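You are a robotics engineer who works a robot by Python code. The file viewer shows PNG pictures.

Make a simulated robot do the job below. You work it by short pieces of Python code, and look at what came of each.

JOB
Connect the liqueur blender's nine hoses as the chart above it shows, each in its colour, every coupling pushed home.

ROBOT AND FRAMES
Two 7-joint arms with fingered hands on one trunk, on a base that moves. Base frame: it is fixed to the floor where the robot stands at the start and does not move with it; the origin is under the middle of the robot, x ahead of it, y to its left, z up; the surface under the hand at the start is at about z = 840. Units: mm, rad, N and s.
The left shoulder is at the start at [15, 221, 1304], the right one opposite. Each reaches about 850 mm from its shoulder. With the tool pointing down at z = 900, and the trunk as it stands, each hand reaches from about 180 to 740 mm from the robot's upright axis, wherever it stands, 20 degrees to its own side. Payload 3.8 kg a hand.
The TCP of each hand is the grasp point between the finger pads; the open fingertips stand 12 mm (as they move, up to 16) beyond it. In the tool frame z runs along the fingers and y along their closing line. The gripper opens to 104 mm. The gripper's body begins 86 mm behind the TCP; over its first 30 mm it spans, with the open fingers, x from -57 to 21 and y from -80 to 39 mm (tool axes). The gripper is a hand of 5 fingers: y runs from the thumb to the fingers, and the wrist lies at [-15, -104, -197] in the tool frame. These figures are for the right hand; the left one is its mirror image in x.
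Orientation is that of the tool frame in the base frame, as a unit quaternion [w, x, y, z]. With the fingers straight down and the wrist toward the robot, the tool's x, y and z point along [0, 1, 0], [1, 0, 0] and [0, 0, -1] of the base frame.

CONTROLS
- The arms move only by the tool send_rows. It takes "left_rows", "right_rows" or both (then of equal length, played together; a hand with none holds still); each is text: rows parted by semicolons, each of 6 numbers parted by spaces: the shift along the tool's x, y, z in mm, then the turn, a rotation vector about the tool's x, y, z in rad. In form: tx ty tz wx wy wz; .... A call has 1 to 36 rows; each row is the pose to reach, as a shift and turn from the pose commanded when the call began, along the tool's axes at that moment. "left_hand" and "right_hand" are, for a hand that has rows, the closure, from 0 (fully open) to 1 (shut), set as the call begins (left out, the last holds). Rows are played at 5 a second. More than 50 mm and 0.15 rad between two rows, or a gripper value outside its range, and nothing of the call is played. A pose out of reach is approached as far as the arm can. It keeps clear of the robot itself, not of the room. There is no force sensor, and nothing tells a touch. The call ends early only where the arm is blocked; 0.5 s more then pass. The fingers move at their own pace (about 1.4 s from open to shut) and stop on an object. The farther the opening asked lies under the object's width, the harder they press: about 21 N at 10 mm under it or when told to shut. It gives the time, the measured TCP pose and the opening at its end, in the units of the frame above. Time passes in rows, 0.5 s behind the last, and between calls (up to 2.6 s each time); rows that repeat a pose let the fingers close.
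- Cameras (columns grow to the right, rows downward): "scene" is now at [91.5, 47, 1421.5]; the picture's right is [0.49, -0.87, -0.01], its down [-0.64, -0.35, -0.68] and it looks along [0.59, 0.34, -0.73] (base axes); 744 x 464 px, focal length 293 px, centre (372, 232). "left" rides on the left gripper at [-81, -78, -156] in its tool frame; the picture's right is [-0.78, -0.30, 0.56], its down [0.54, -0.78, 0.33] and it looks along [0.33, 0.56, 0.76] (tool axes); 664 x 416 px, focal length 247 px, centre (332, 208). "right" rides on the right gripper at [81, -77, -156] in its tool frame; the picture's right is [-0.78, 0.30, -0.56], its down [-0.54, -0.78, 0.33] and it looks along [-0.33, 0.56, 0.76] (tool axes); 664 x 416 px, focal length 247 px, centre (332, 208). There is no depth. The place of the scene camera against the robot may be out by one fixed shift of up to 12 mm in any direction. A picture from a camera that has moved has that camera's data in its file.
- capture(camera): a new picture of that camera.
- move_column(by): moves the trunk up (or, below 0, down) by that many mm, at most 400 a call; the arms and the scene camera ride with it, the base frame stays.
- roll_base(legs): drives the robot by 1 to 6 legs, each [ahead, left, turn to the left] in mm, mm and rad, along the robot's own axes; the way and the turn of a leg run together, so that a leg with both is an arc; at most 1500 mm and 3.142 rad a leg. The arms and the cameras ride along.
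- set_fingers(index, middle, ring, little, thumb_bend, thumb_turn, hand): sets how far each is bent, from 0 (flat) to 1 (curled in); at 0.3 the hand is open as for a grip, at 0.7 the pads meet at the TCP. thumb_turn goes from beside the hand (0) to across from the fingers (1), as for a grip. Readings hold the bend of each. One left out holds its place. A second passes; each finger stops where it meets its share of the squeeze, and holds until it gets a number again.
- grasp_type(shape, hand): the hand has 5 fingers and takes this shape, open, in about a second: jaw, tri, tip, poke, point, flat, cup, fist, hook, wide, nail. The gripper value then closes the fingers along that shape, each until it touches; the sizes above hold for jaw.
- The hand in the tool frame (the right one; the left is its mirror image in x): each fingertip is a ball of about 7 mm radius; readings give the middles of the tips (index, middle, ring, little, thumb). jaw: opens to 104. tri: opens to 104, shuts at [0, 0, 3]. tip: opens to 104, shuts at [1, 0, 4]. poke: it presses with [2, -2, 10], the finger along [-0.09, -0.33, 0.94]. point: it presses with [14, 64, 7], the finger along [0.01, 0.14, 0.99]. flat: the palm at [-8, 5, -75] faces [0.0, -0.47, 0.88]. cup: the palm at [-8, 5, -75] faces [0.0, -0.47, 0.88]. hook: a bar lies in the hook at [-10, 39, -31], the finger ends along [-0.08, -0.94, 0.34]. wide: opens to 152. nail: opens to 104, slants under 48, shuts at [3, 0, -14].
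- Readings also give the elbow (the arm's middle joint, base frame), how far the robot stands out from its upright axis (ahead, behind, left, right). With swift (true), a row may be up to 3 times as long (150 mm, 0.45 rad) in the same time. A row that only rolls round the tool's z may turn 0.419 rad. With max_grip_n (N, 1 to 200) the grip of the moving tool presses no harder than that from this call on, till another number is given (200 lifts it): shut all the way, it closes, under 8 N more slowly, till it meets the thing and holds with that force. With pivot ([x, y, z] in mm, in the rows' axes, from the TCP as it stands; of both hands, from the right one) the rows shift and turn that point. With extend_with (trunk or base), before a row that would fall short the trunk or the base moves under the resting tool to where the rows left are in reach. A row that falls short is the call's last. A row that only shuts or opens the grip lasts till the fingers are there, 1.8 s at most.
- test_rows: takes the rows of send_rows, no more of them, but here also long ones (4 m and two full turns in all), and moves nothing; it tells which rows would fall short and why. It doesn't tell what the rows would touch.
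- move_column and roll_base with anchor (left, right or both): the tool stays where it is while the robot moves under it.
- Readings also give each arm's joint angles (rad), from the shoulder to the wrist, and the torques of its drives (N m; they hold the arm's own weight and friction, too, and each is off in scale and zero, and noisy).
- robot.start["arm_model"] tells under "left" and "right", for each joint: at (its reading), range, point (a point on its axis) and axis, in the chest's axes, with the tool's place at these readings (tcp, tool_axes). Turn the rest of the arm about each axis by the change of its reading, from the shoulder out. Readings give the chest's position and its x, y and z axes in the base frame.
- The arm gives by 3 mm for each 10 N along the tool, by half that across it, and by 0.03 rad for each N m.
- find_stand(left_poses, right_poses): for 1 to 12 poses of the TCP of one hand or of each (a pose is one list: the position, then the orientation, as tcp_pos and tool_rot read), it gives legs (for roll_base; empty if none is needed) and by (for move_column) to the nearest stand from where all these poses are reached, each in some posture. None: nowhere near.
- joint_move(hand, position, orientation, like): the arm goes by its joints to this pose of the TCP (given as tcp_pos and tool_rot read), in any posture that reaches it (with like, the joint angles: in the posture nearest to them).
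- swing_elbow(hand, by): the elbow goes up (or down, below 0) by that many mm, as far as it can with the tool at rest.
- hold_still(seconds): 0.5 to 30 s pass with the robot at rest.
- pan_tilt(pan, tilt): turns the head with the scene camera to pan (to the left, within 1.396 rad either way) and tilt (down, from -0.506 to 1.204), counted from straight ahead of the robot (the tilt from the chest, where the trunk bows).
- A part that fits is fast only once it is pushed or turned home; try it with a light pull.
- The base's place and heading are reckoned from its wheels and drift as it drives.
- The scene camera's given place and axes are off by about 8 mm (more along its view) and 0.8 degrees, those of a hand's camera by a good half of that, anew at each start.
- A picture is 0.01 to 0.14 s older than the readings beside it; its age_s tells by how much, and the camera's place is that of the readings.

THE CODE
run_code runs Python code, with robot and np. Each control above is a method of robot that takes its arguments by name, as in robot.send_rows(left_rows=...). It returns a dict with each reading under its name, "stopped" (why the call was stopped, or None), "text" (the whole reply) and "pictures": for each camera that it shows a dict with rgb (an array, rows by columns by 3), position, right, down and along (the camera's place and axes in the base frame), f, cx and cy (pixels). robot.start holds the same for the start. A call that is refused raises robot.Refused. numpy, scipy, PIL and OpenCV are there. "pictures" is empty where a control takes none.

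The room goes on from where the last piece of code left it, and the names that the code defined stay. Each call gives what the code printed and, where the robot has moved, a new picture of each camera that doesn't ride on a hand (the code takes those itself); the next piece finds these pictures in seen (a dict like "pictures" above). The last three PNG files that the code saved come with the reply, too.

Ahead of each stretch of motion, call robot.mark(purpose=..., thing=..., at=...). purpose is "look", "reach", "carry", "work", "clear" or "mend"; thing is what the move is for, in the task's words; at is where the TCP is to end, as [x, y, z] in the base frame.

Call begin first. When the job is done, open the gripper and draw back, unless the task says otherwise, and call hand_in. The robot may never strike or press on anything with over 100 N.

Request:
begin()

```text
The code runs in /workdir/runs/start0.
clock: 0.0
left_tcp_pos: [367.0, 443.6, 1317.7]
left_tool_rot: [0.0, 0.708, 0.707, -0.002]
left_width: 103.7
left_shape: jaw
left_bend: [0.3, 0.3, 0.3, 0.3, 0.3, 0.97]
left_fingertips: [[-5.4, 57.5, 3.4], [10.5, 59.4, 4.4], [28.5, 59.9, -0.4], [43.1, 57.6, -18.9], [0.4, -59.0, 2.4]]
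left_joint angles: [-0.096, 1.436, 0.88, 1.93, 1.52, -1.712, 0.257]
left_joint torques: [7.05, 11.12, 5.11, 0.94, -0.51, 0.63, -0.1]
left_elbow: [29.6, 512.9, 1287.6]
right_tcp_pos: [596.8, -11.0, 1329.0]
right_tool_rot: [0.0, 0.707, 0.707, 0.0]
right_width: 104.0
right_shape: jaw
right_bend: [0.3, 0.3, 0.3, 0.3, 0.3, 0.97]
right_fingertips: [[5.6, 58.1, 2.7], [-11.7, 59.2, 3.6], [-28.4, 58.9, -0.2], [-42.6, 56.7, -19.0], [0.3, -57.7, 1.8]]
right_joint angles: [1.88, 0.208, -1.318, 1.094, -1.958, 1.562, -2.297]
right_joint torques: [14.06, 1.28, 7.59, -0.63, -0.25, -0.42, -0.08]
right_elbow: [291.6, -251.2, 1395.2]
trunk travel left (down, up): [-375.0, 81.0]
robot x, y, heading: [-1.7, -2.0, -0.005]
stands out: [672.0, 320.0, 575.0, 328.0]
chest position: [-23.7, 0.3, 1305.0]
chest axes: [[0.9998, 0.0, -0.0191], [0.0, 1.0, -0.0001], [0.0191, 0.0001, 0.9998]]
head pan, tilt: [0.511, 0.808]
at 0 s; pictures: scene
```

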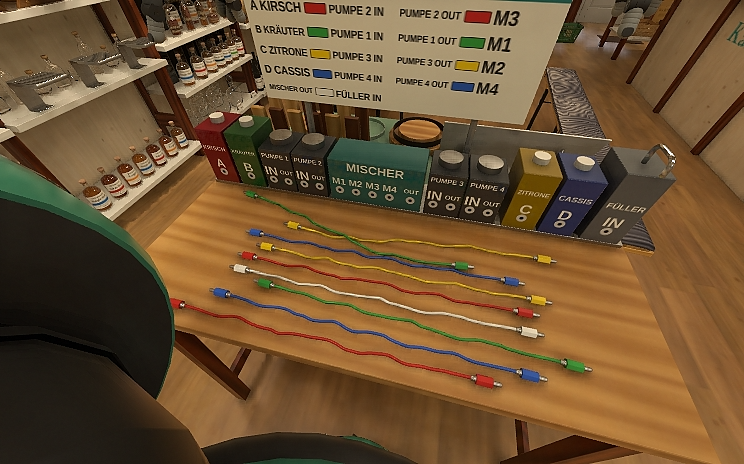

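```python
import numpy as np, json
from PIL import Image
print(robot.start.keys())
for k,v in robot.start.items():
    if k not in ('pictures','text'): print(k, v)
p=robot.start['pictures']['scene']
print({k:v for k,v in p.items() if k!='rgb'})
Image.fromarray(p['rgb']).resize((1860,1160),Image.LANCZOS).save('s0.png')
print([m for m in dir(robot) if not m.startswith('_')])
```

```text
dict_keys(['stopped', 'text', 'clock', 'left_tcp_pos', 'left_tool_rot', 'left_width', 'left_shape', 'left_bend', 'left_fingertips', 'left_joint angles', 'left_joint torques', 'left_elbow', 'right_tcp_pos', 'right_tool_rot', 'right_width', 'right_shape', 'right_bend', 'right_fingertips', 'right_joint angles', 'right_joint torques', 'right_elbow', 'trunk travel left (down, up)', 'robot x, y, heading', 'stands out', 'chest position', 'chest axes', 'head pan, tilt', 'pictures', 'arm_model'])
stopped None
clock 0.0
left_tcp_pos [367.0, 443.6, 1317.7]
left_tool_rot [0.0, 0.708, 0.707, -0.002]
left_width 103.7
left_shape jaw
left_bend [0.3, 0.3, 0.3, 0.3, 0.3, 0.97]
left_fingertips [[-5.4, 57.5, 3.4], [10.5, 59.4, 4.4], [28.5, 59.9, -0.4], [43.1, 57.6, -18.9], [0.4, -59.0, 2.4]]
left_joint angles [-0.096, 1.436, 0.88, 1.93, 1.52, -1.712, 0.257]
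left_joint torques [7.05, 11.12, 5.11, 0.94, -0.51, 0.63, -0.1]
left_elbow [29.6, 512.9, 1287.6]
right_tcp_pos [596.8, -11.0, 1329.0]
right_tool_rot [0.0, 0.707, 0.707, 0.0]
right_width 104.0
right_shape jaw
right_bend [0.3, 0.3, 0.3, 0.3, 0.3, 0.97]
right_fingertips [[5.6, 58.1, 2.7], [-11.7, 59.2, 3.6], [-28.4, 58.9, -0.2], [-42.6, 56.7, -19.0], [0.3, -57.7, 1.8]]
right_joint angles [1.88, 0.208, -1.318, 1.094, -1.958, 1.562, -2.297]
right_joint torques [14.06, 1.28, 7.59, -0.63, -0.25, -0.42, -0.08]
right_elbow [291.6, -251.2, 1395.2]
trunk travel left (down, up) [-375.0, 81.0]
robot x, y, heading [-1.7, -2.0, -0.005]
stands out [672.0, 320.0, 575.0, 328.0]
chest position [-23.7, 0.3, 1305.0]
chest axes [[0.9998, 0.0, -0.0191], [0.0, 1.0, -0.0001], [0.0191, 0.0001, 0.9998]]
head pan, tilt [0.511, 0.808]
arm_model {'left': {'at': [-0.09582, 1.43728, 0.88034, 1.92964, 1.52018, -1.71234, 0.25656], 'range': [[-1.15192, 2.96706], [-0.40143, 2.56563], [-2.56563, 2.56563], [0.03491, 2.51327], [-2.86234, 2.86234], [-2.00713, 2.00713], [-3.00197, 3.00197]], 'point': [[39.8, 151.9, 0.3], [39.8, 220.9, 0.3], [38.6, 307.8, -11.3], [57.0, 513.4, -17.7], [133.9, 515.5, 59.6], [282.5, 459.3, 216.1], [316.4, 459.3, 172.8]], 'axis': [[0.0, -1.0, -0.0001], [0.9954, 0.0, -0.0956], [0.0127, -0.9911, 0.1324], [0.7071, -0.0847, -0.702], [-0.6664, 0.252, -0.7017], [-0.2002, -0.9671, -0.1571], [-0.617, -0.0001, 0.7869]], 'slides': [False, False, False, False, False, False, False], 'tcp': [390.7, 444.3, 20.9], 'tool_axes': [[0.0005, 1.0, 0.0005], [0.9998, -0.0005, 0.0192], [0.0192, 0.0005, -0.9998]]}, 'right': {'at': [1.88024, 0.20717, -1.3179, 1.09415, -1.95808, 1.56172, -2.29738], 'range': [[-1.15192, 2.96706], [-0.40143, 2.56563], [-2.56563, 2.56563], [0.03491, 2.51327], [-2.86234, 2.86234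], [-2.00713, 2.00713], [-3.00197, 3.00197]], 'point': [[39.8, -152.2, 0.2], [39.8, -221.3, 0.2], [121.4, -239.3, 26.4], [315.3, -253.3, 96.2], [393.7, -193.2, 142.2], [511.6, -26.5, 232.0], [545.5, -26.4, 188.7]], 'axis': [[0.0, -1.0, -0.0001], [0.3048, 0.0001, -0.9524], [0.9321, -0.2058, 0.2982], [-0.3441, -0.245, 0.9064], [0.5285, 0.7474, 0.4026], [-0.5887, 0.6643, -0.4606], [0.6165, 0.0005, -0.7874]], 'slides': [False, False, False, False, False, False, False], 'tcp': [619.6, -11.4, 36.7], 'tool_axes': [[-0.0003, 1.0, 0.0003], [0.9998, 0.0003, 0.0185], [0.0185, 0.0003, -0.9998]]}}
{'position': array([  91.5,   47. , 1421.5]), 'right': array([ 0.4888, -0.8724, -0.0092]), 'down': array([-0.6438, -0.3535, -0.6786]), 'along': array([ 0.5888,  0.3376, -0.7344]), 'f': 293.0, 'cx': 372.0, 'cy': 232.0, 'age_s': 0.048}
['Refused', 'start']
at 0 s; pictures: s0.png
```

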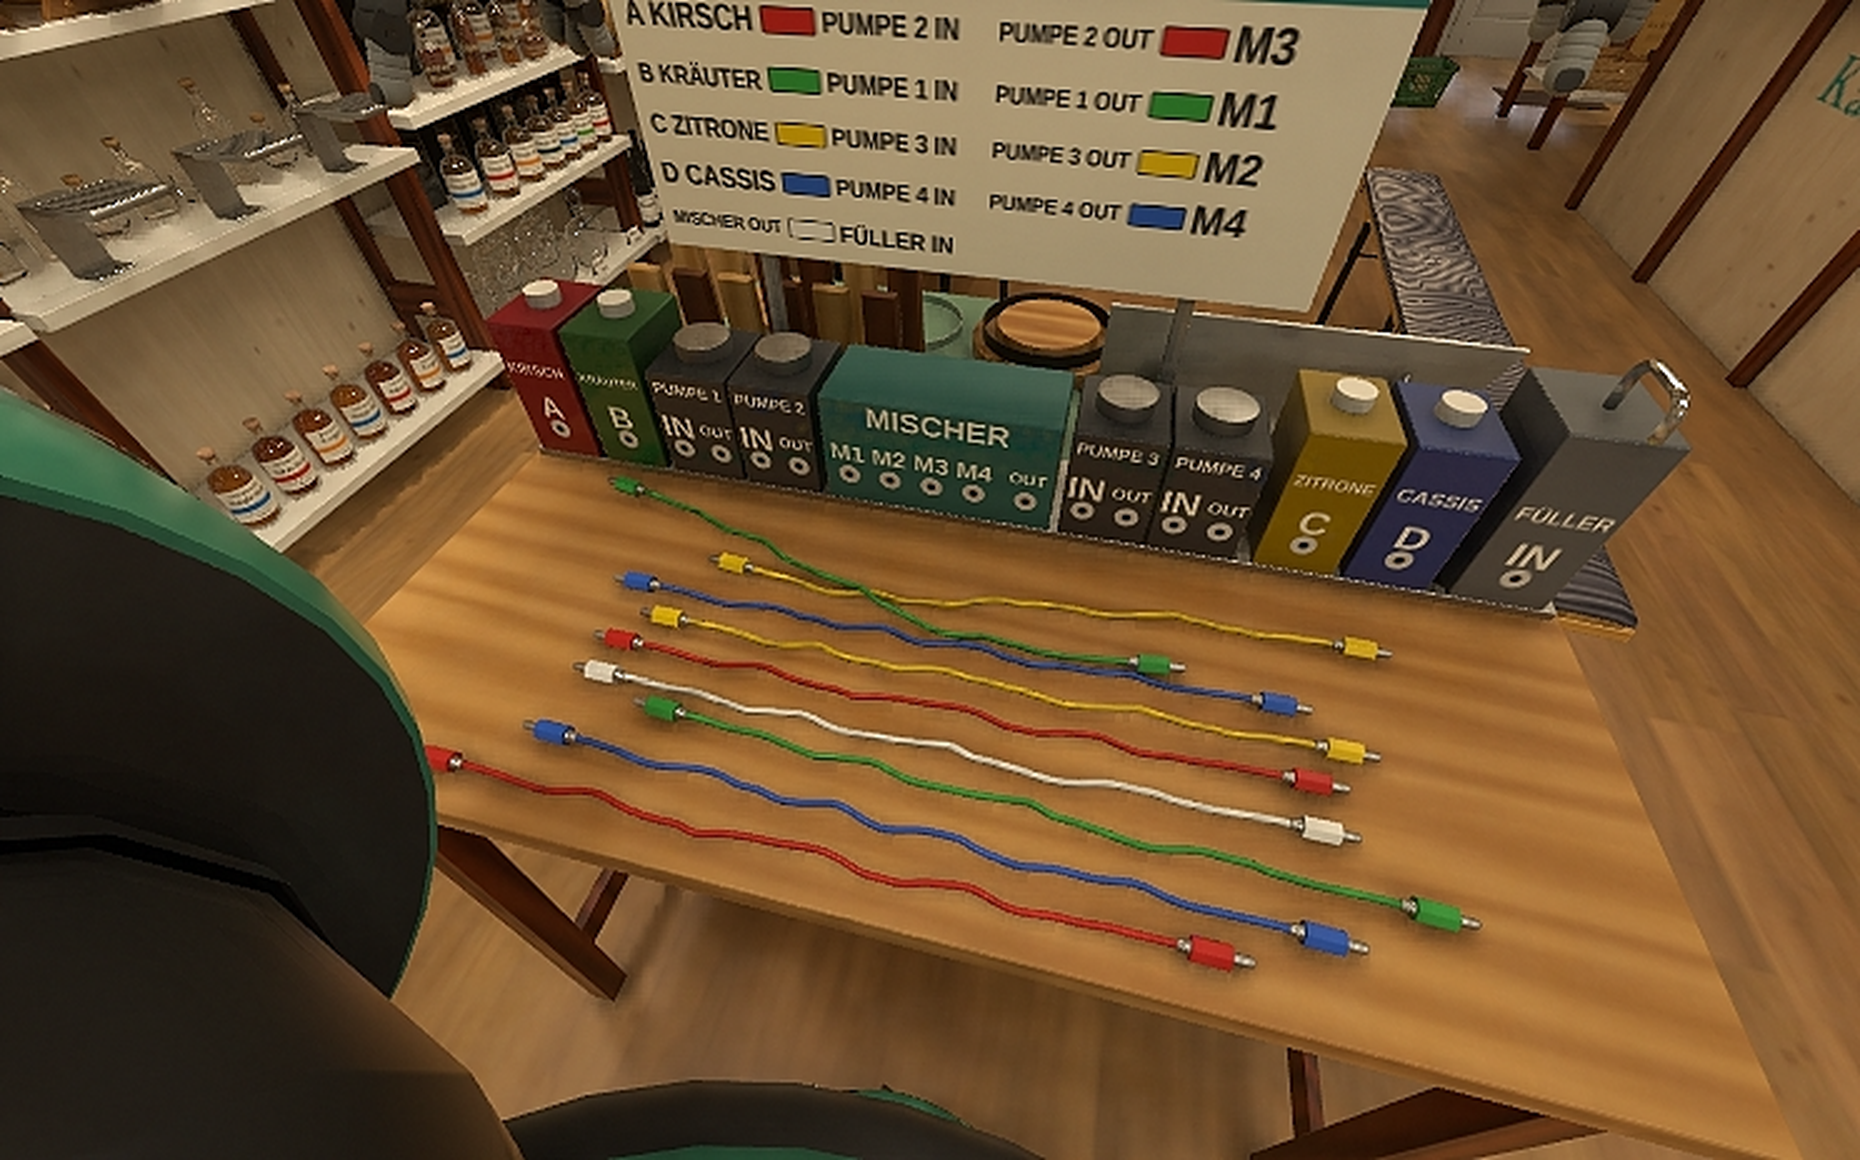

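```python
def cam_ray(p,u,v):
    d=p['along']+p['right']*(u-p['cx'])/p['f']+p['down']*(v-p['cy'])/p['f']
    return d/np.linalg.norm(d)
def on_z(p,u,v,z):
    d=cam_ray(p,u,v); o=np.array(p['position']); return o+d*(z-o[2])/d[2]
def proj(p,X):
    X=np.asarray(X,float)-p['position']
    z=X@p['along']
    return np.stack([p['cx']+p['f']*(X@p['right'])/z,p['cy']+p['f']*(X@p['down'])/z],-1)
S0=robot.start['pictures']['scene']
L0=robot.capture(camera='left'); print(L0.keys()); L0=L0['pictures']['left']
R0=robot.capture(camera='right')['pictures']['right']
for n,p in (('l',L0),('r',R0)):
    print({k:v for k,v in p.items() if k!='rgb'})
    Image.fromarray(p['rgb']).resize((1328,832),Image.LANCZOS).save(n+'0.png')
import cv2
def ortho(p,z,xr=(100,900),yr=(-400,900),s=1.2):
    xs=np.arange(xr[1],xr[0],-1/s); ys=np.arange(yr[1],yr[0],-1/s)
    X,Y=np.meshgrid(xs,ys,indexing='ij')
    uv=proj(p,np.stack([X,Y,np.full_like(X,z)],-1)).astype(np.float32)
    im=cv2.remap(p['rgb'],uv[...,0]-0.5,uv[...,1]-0.5,cv2.INTER_CUBIC).copy()
    for x in range(int(np.ceil(xr[0]/100))*100,xr[1],100):
        r=int((xr[1]-x)*s); cv2.line(im,(0,r),(15,r),(255,255,255),1); cv2.putText(im,str(x),(18,r+4),0,0.45,(255,255,255),1)
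    for y in range(int(np.ceil(yr[0]/100))*100,yr[1],100):
        c=int((yr[1]-y)*s); cv2.line(im,(c,0),(c,15),(255,255,255),1); cv2.putText(im,str(y),(c-14,28),0,0.45,(255,255,255),1)
    return im
Image.fromarray(ortho(S0,846,xr=(0,1100))).save('o0.png')
```

```text
dict_keys(['stopped', 'text', 'taken', 'pictures'])
{'position': array([ 290.6,  362.3, 1473.6]), 'right': array([-0.2975, -0.7755, -0.5568]), 'down': array([-0.7763,  0.536 , -0.3319]), 'along': array([ 0.5558,  0.3336, -0.7615]), 'f': 246.8, 'cx': 332.0, 'cy': 208.0, 'age_s': 0.029}
{'position': array([ 519.7,   70.3, 1485.8]), 'right': array([ 0.2957, -0.7764,  0.5566]), 'down': array([-0.7766, -0.5346, -0.3332]), 'along': array([ 0.5562, -0.3337, -0.7611]), 'f': 246.8, 'cx': 332.0, 'cy': 208.0, 'age_s': 0.028}
at 0 s; pictures: l0.png, r0.png, o0.png
```

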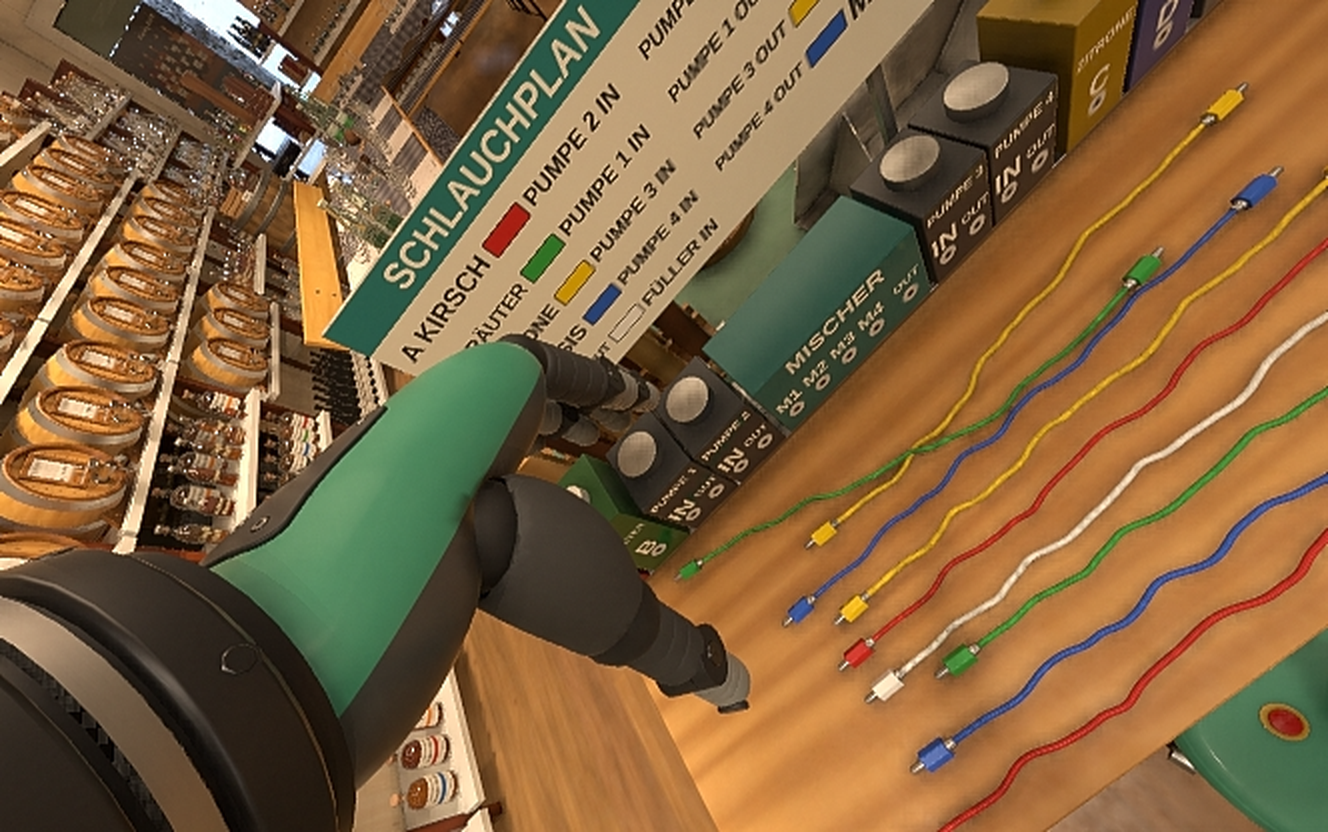

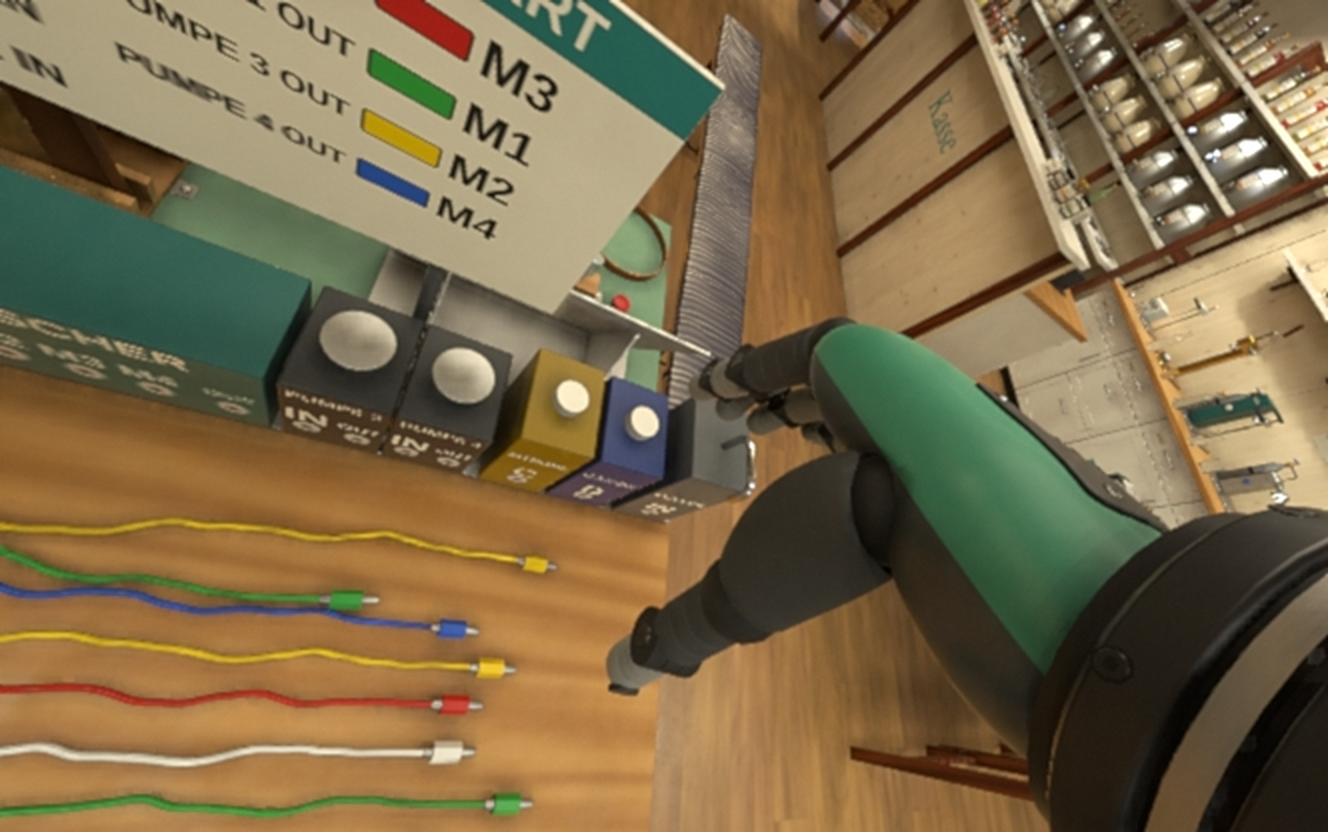

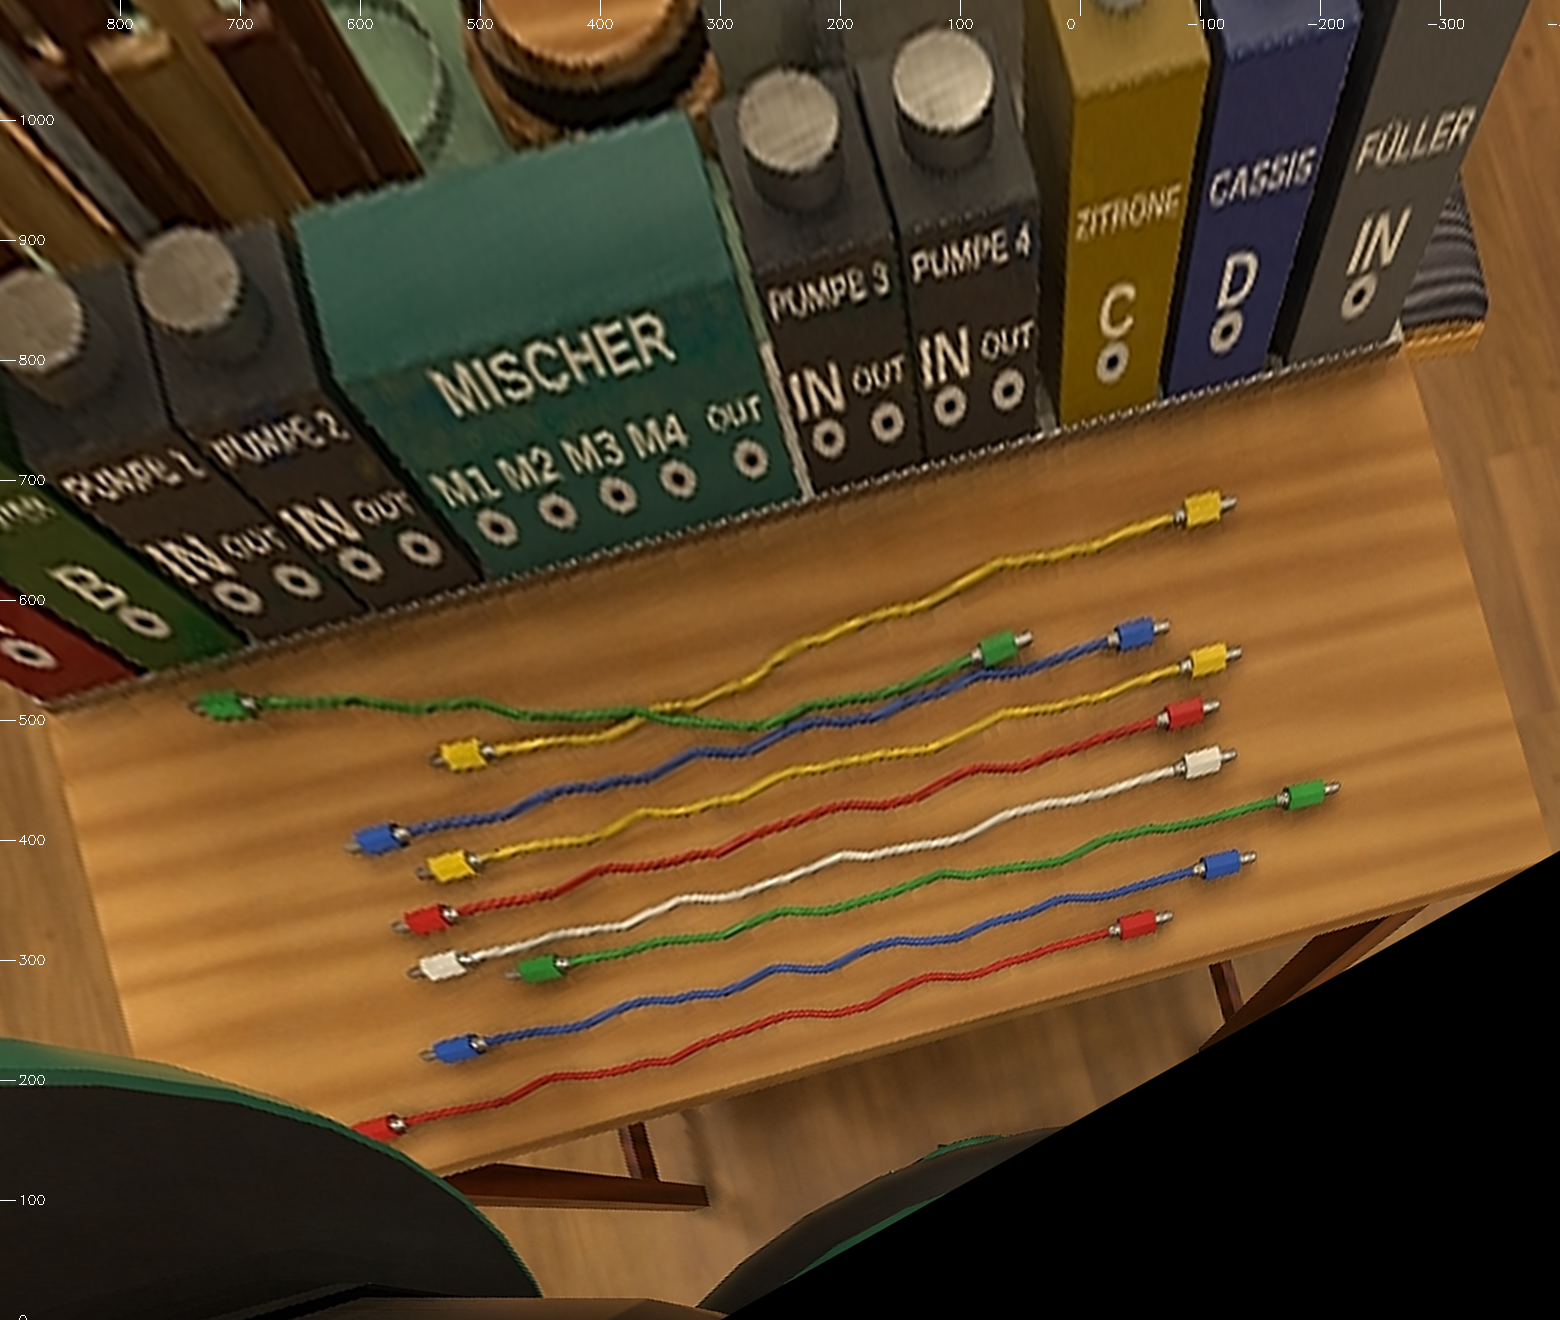

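```python
def crop(p,u0,v0,u1,v1,s=6,grid=True,pts=None,interp=cv2.INTER_CUBIC):
    rgb=p['rgb'] if isinstance(p,dict) else p
    H,W=rgb.shape[:2]
    u0=int(max(0,u0));v0=int(max(0,v0));u1=int(min(W,u1));v1=int(min(H,v1))
    im=cv2.resize(rgb[v0:v1,u0:u1],None,fx=s,fy=s,interpolation=interp).copy()
    if grid:
        st=10 if s>=5 else 20
        for u in range((u0+st-1)//st*st,u1,st):
            c=int((u-u0)*s); cv2.line(im,(c,0),(c,8),(255,255,255),1); cv2.putText(im,str(u),(c-12,20),0,0.38,(255,255,255),1)
        for v in range((v0+st-1)//st*st,v1,st):
            r=int((v-v0)*s); cv2.line(im,(0,r),(8,r),(255,255,255),1); cv2.putText(im,str(v),(10,r+4),0,0.38,(255,255,255),1)
    if pts is not None:
        for q in np.atleast_2d(pts):
            c=(int(round((q[0]-u0)*s)),int(round((q[1]-v0)*s)))
            cv2.drawMarker(im,c,(0,255,255),cv2.MARKER_CROSS,9,1)
    return im
def save(im,n): Image.fromarray(im).save(n)
save(crop(S0,440,335,610,400,10),'a.png')
save(crop(S0,200,140,440,215,7),'b.png')
save(crop(S0,410,170,650,250,7),'c.png')
```

```text
at 0 s; pictures: a.png, b.png, c.png
```

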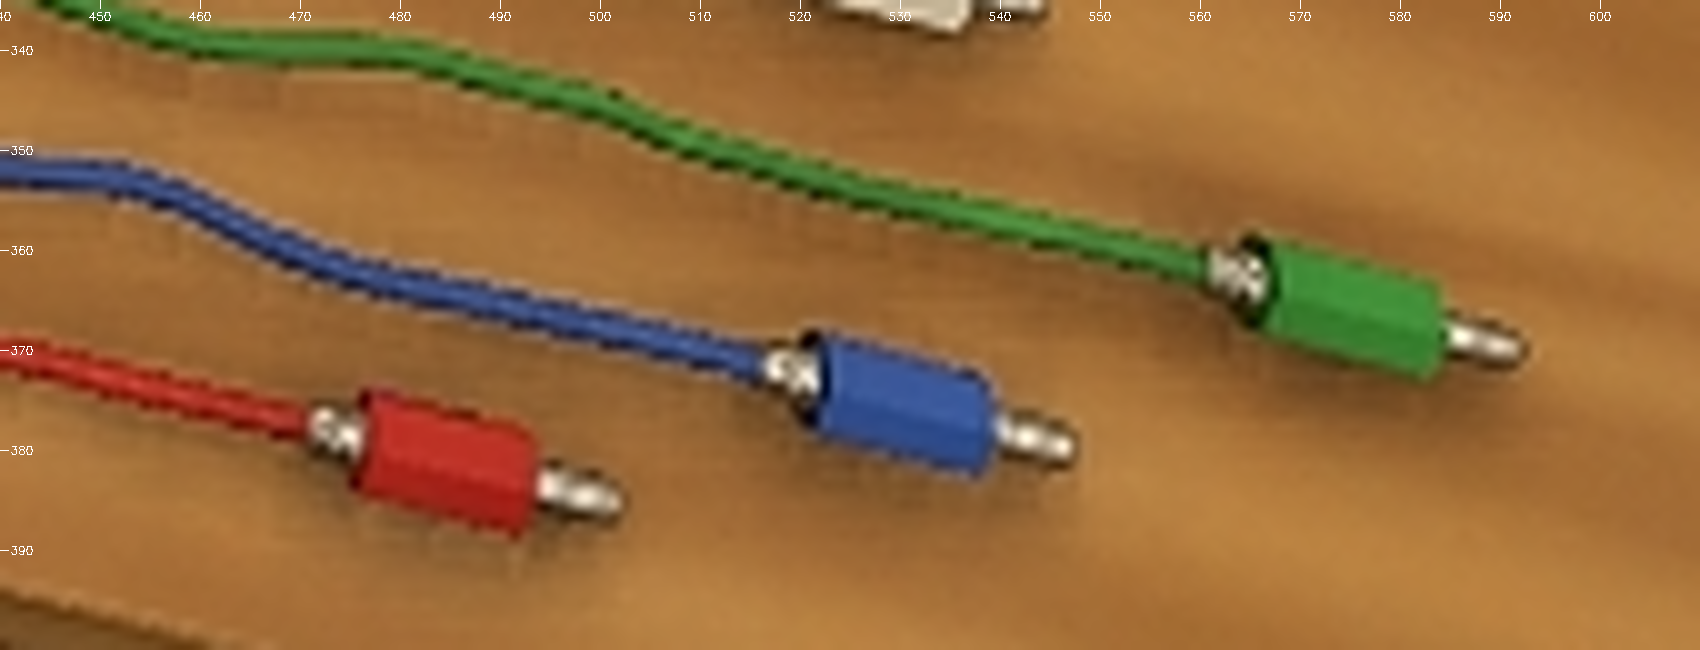

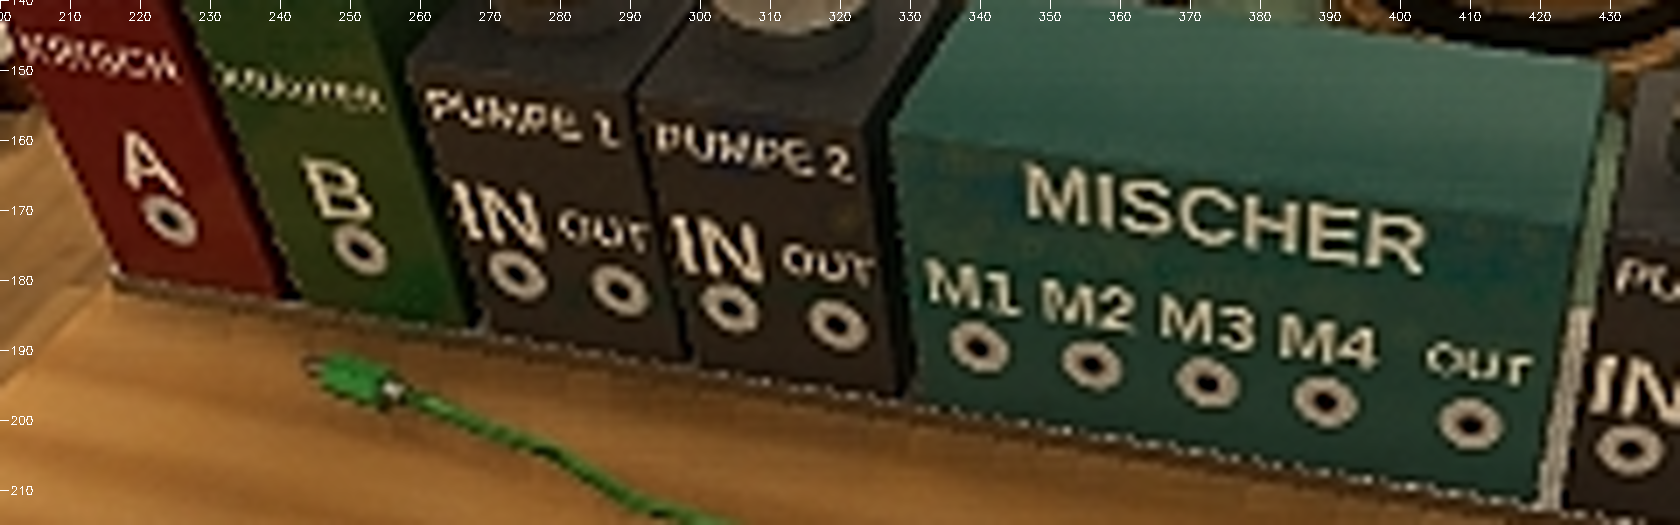

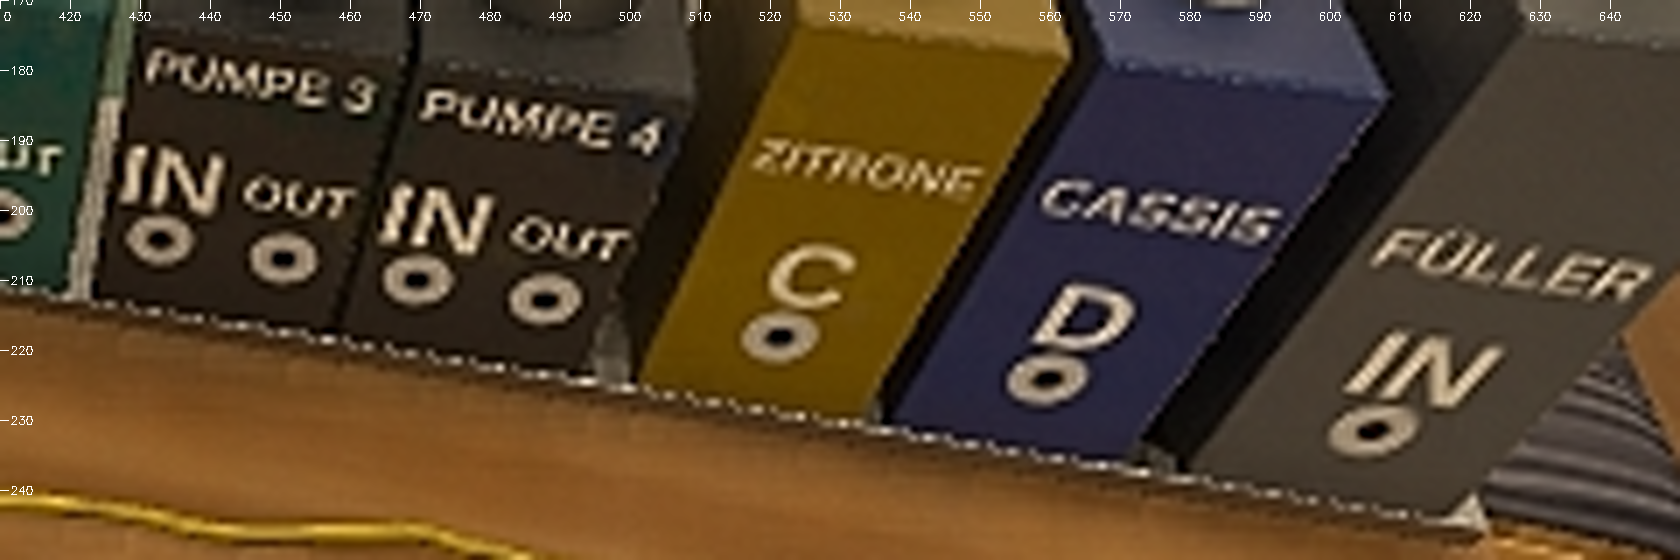

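```python
save(crop(L0,310,120,480,290,8),'a.png')
save(crop(L0,450,0,664,150,7),'b.png')
save(crop(R0,0,160,350,340,5),'c.png')
```

```text
at 0 s; pictures: a.png, b.png, c.png
```

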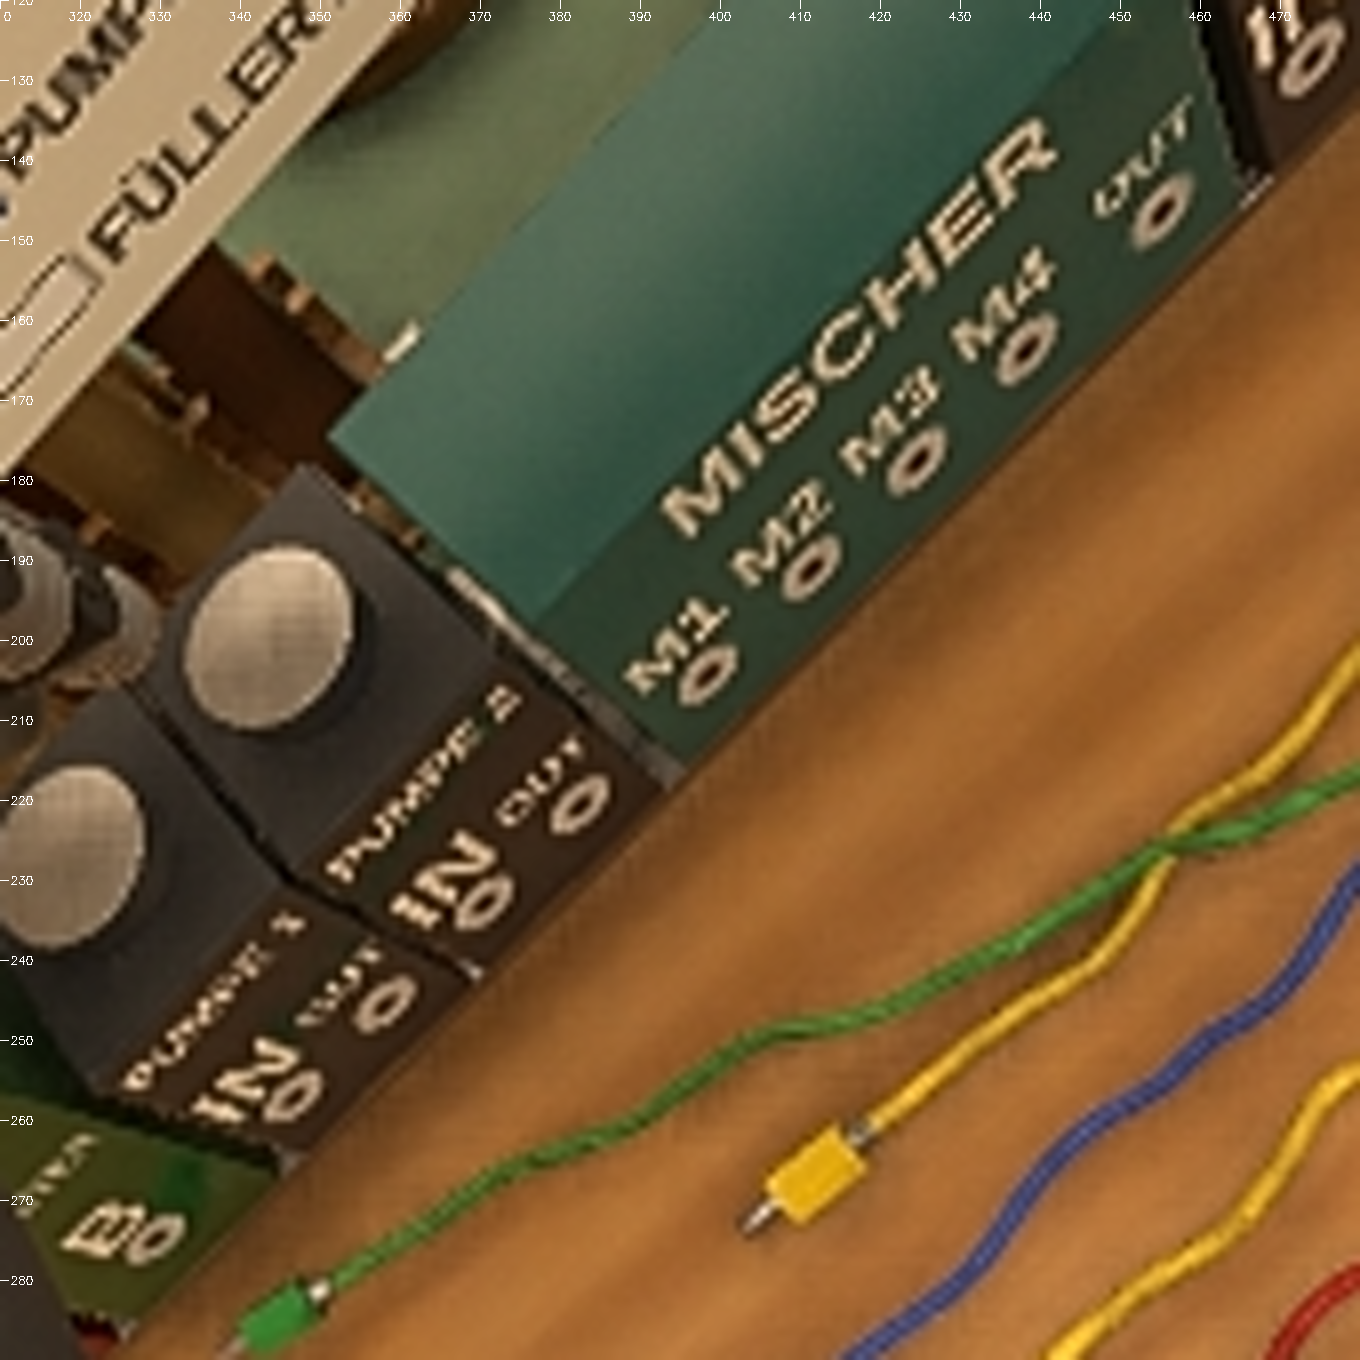

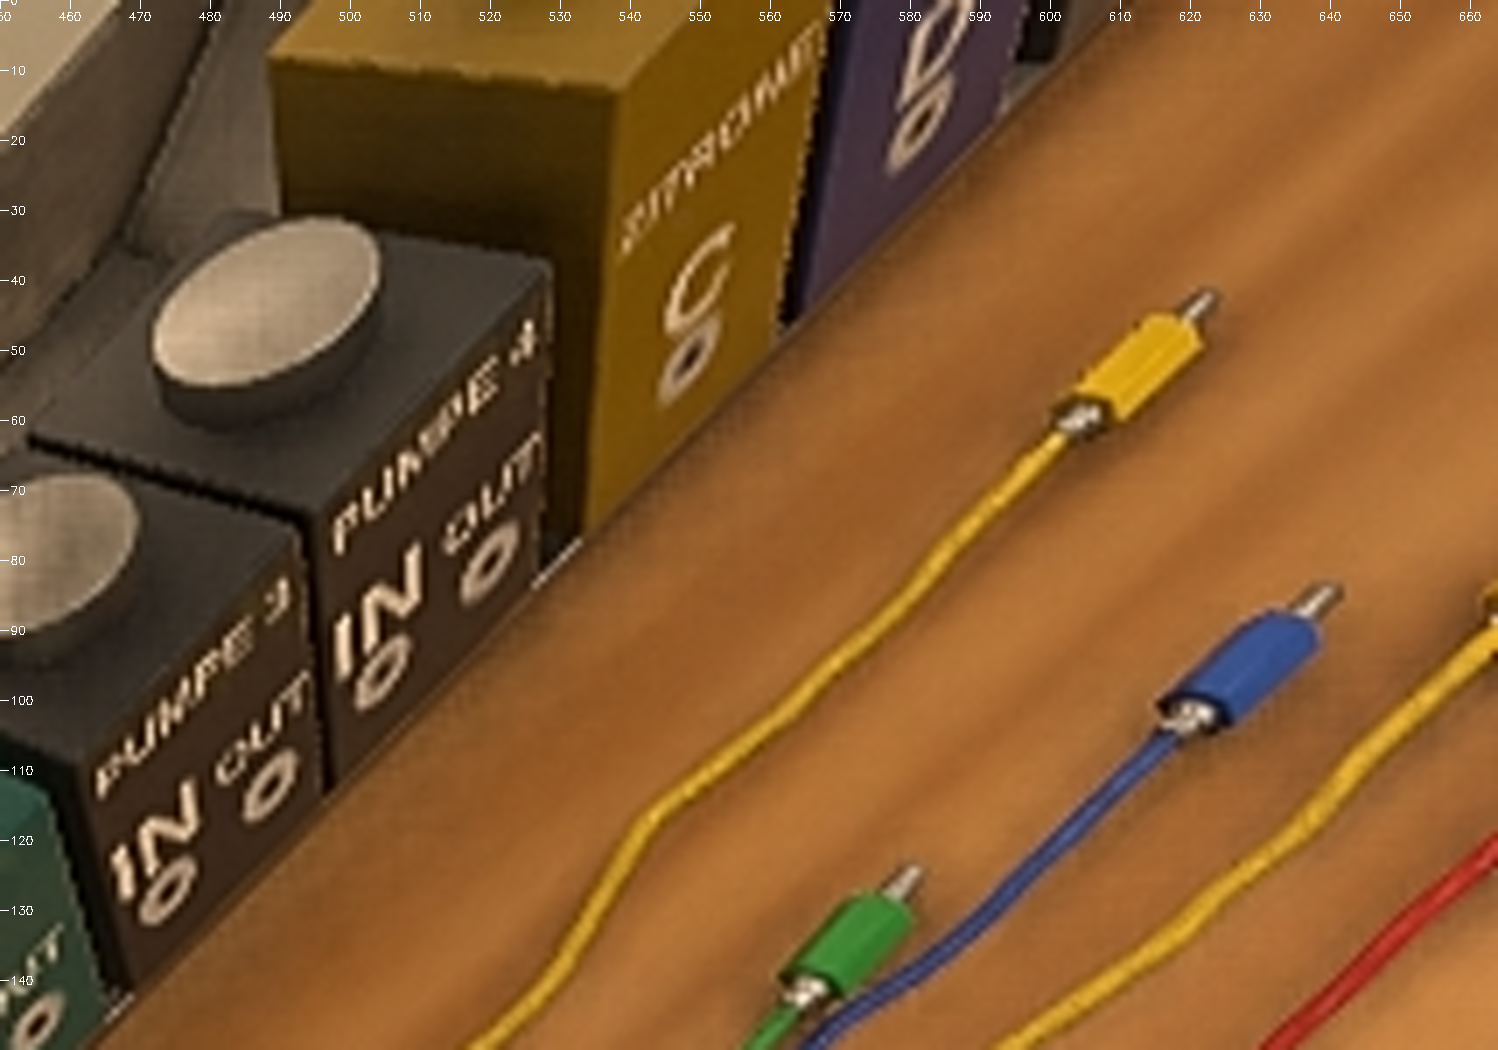

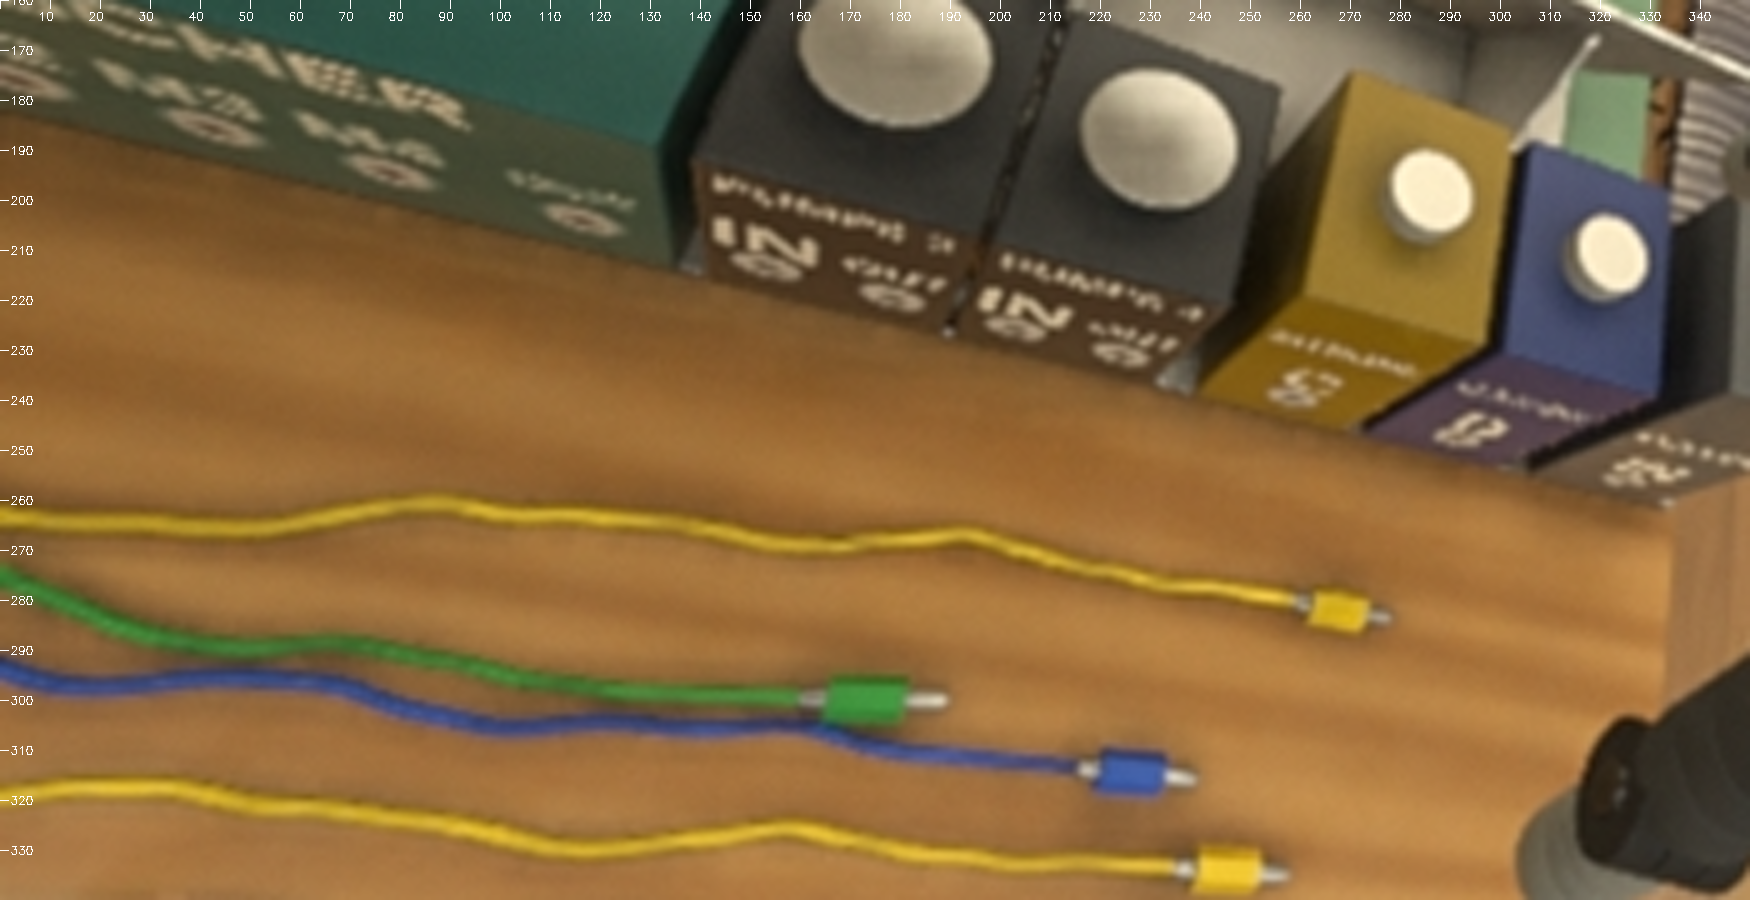

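```python
SOCK=['A','B','1I','1O','2I','2O','M1','M2','M3','M4','MO','3I','3O','4I','4O','C','D','F']
s_px=[(200+x/7,140+y/7) for x,y in [(169,220),(360,250),(517,275),(620,291),(730,307),(838,324),(979,347),(1091,365),(1208,383),(1325,401),(1470,425)]]+[(410+x/7,170+y/7) for x,y in [(160,240),(284,259),(416,280),(545,300),(779,337),(1047,379),(1371,430)]]
l_px=[None]+[(310+x/8,120+y/8) for x,y in [(156,1238),(294,1096),(386,1004),(484,903),(579,803),(707,675),(811,568),(917,461),(1026,349),(1161,210)]]+[(450+x/7,y/7) for x,y in [(167,891),(270,787),(381,674),(488,565),(689,367),(917,133)]]+[None]
r_px=[None]*8+[(x/5,160+y/5) for x,y in [(213,128),(391,174),(584,221),(768,266),(893,297),(1014,328),(1122,354),(1295,396),(1463,436)]]+[None]
def tri(obs):
    A=np.zeros((3,3));b=np.zeros(3)
    for p,uv in obs:
        d=cam_ray(p,*uv);M=np.eye(3)-np.outer(d,d);A+=M;b+=M@p['position']
    X=np.linalg.solve(A,b)
    return X,[np.round(proj(p,X)-uv,1) for p,uv in obs]
P=[]
for n,a,b,c in zip(SOCK,s_px,l_px,r_px):
    obs=[(p,q) for p,q in ((S0,a),(L0,b),(R0,c)) if q is not None]
    if len(obs)>1:
        X,res=tri(obs);P.append(X);print(n,X.round(1),res)
P=np.array(P)
print(np.linalg.norm(np.diff(P,axis=0),axis=1).round(1))
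print('dir',np.degrees(np.arctan2(*(P[-1]-P[0])[:2]*[1,-1])))
# couplings
for n,a,b,c in [('y1R',(1360/2.5,648/2.5),(450+1138/7,368/7),(1340/5,160+611/5)),('g1R',(1153/2.5,664/2.5),(450+850/7,940/7),(865/5,160+700/5)),('b1R',(1278/2.5,704/2.5),(450+1240/7,668/7),(1132/5,160+772/5))]:
    print(n,*tri([(S0,a),(L0,b),(R0,c)]))
```

```text
B [515.6 678.5 925.1] [array([ 0.5, -0.2]), array([-0.1,  0.6])]
1I [535.7 615.  922.1] [array([ 0.3, -0.1]), array([-0. ,  0.4])]
1O [548.  573.5 920.9] [array([ 0.1, -0.1]), array([-0. ,  0.1])]
2I [561.4 529.7 919.9] [array([-0.,  0.]), array([-0., -0.])]
2O [575.5 488.3 917.2] [array([-0.1,  0. ]), array([-0. , -0.1])]
M1 [592.1 434.1 914.4] [array([-0.3,  0.2]), array([-0. , -0.4])]
M2 [604.9 390.7 913.4] [array([-0.2,  0.2]), array([-0. , -0.3])]
M3 [636.3 348.2 889.9] [array([2.5, 2.5]), array([-1.6, -1.7]), array([-8. , -1.1])]
M4 [649.  302.5 890. ] [array([2.6, 2.5]), array([-1.5, -1.7]), array([-7.2, -1.1])]
MO [665.2 247.6 888.9] [array([2.6, 2.3]), array([-1.5, -1.7]), array([-6.1, -0.8])]
3I [682.4 188.6 888. ] [array([2.5, 2.2]), array([-1.6, -2. ]), array([-5.2, -0.5])]
3O [694.9 143.9 888.1] [array([2.4, 2.2]), array([-1.7, -2.1]), array([-4.6, -0.3])]
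4I [707.9  96.8 888.1] [array([2.4, 2.1]), array([-1.6, -2.2]), array([-4.2, -0.2])]
4O [721.3  51.9 887.1] [array([2.3, 2.1]), array([-1.6, -2.4]), array([-3.9, -0.1])]
C [744.5 -28.3 885.3] [array([2.4, 2.2]), array([-1.9, -3.1]), array([-3.7,  0.2])]
D [ 771.4 -117.3  883.3] [array([2.7, 2.1]), array([-1.8, -3.6]), array([-3.6,  0.2])]
[66.7 43.3 45.8 43.8 56.8 45.2 57.9 47.4 57.3 61.5 46.5 48.8 46.9 83.4
 93. ]
dir 17.81768960760855
y1R [ 671.60982709 -107.91394818  847.72471095] [array([2.8, 1.9]), array([-2.1, -2.5]), array([-3.4,  0.2])]
g1R [555.28943353  61.12128986 849.00130398] [array([3., 2.]), array([-1.9, -1.7]), array([-4.8,  0.1])]
b1R [569.6747104  -52.23597147 845.12567623] [array([2.9, 2.1]), array([-2. , -2.1]), array([-3.8,  0.1])]
at 0 s; pictures: none, as the robot has not moved
```

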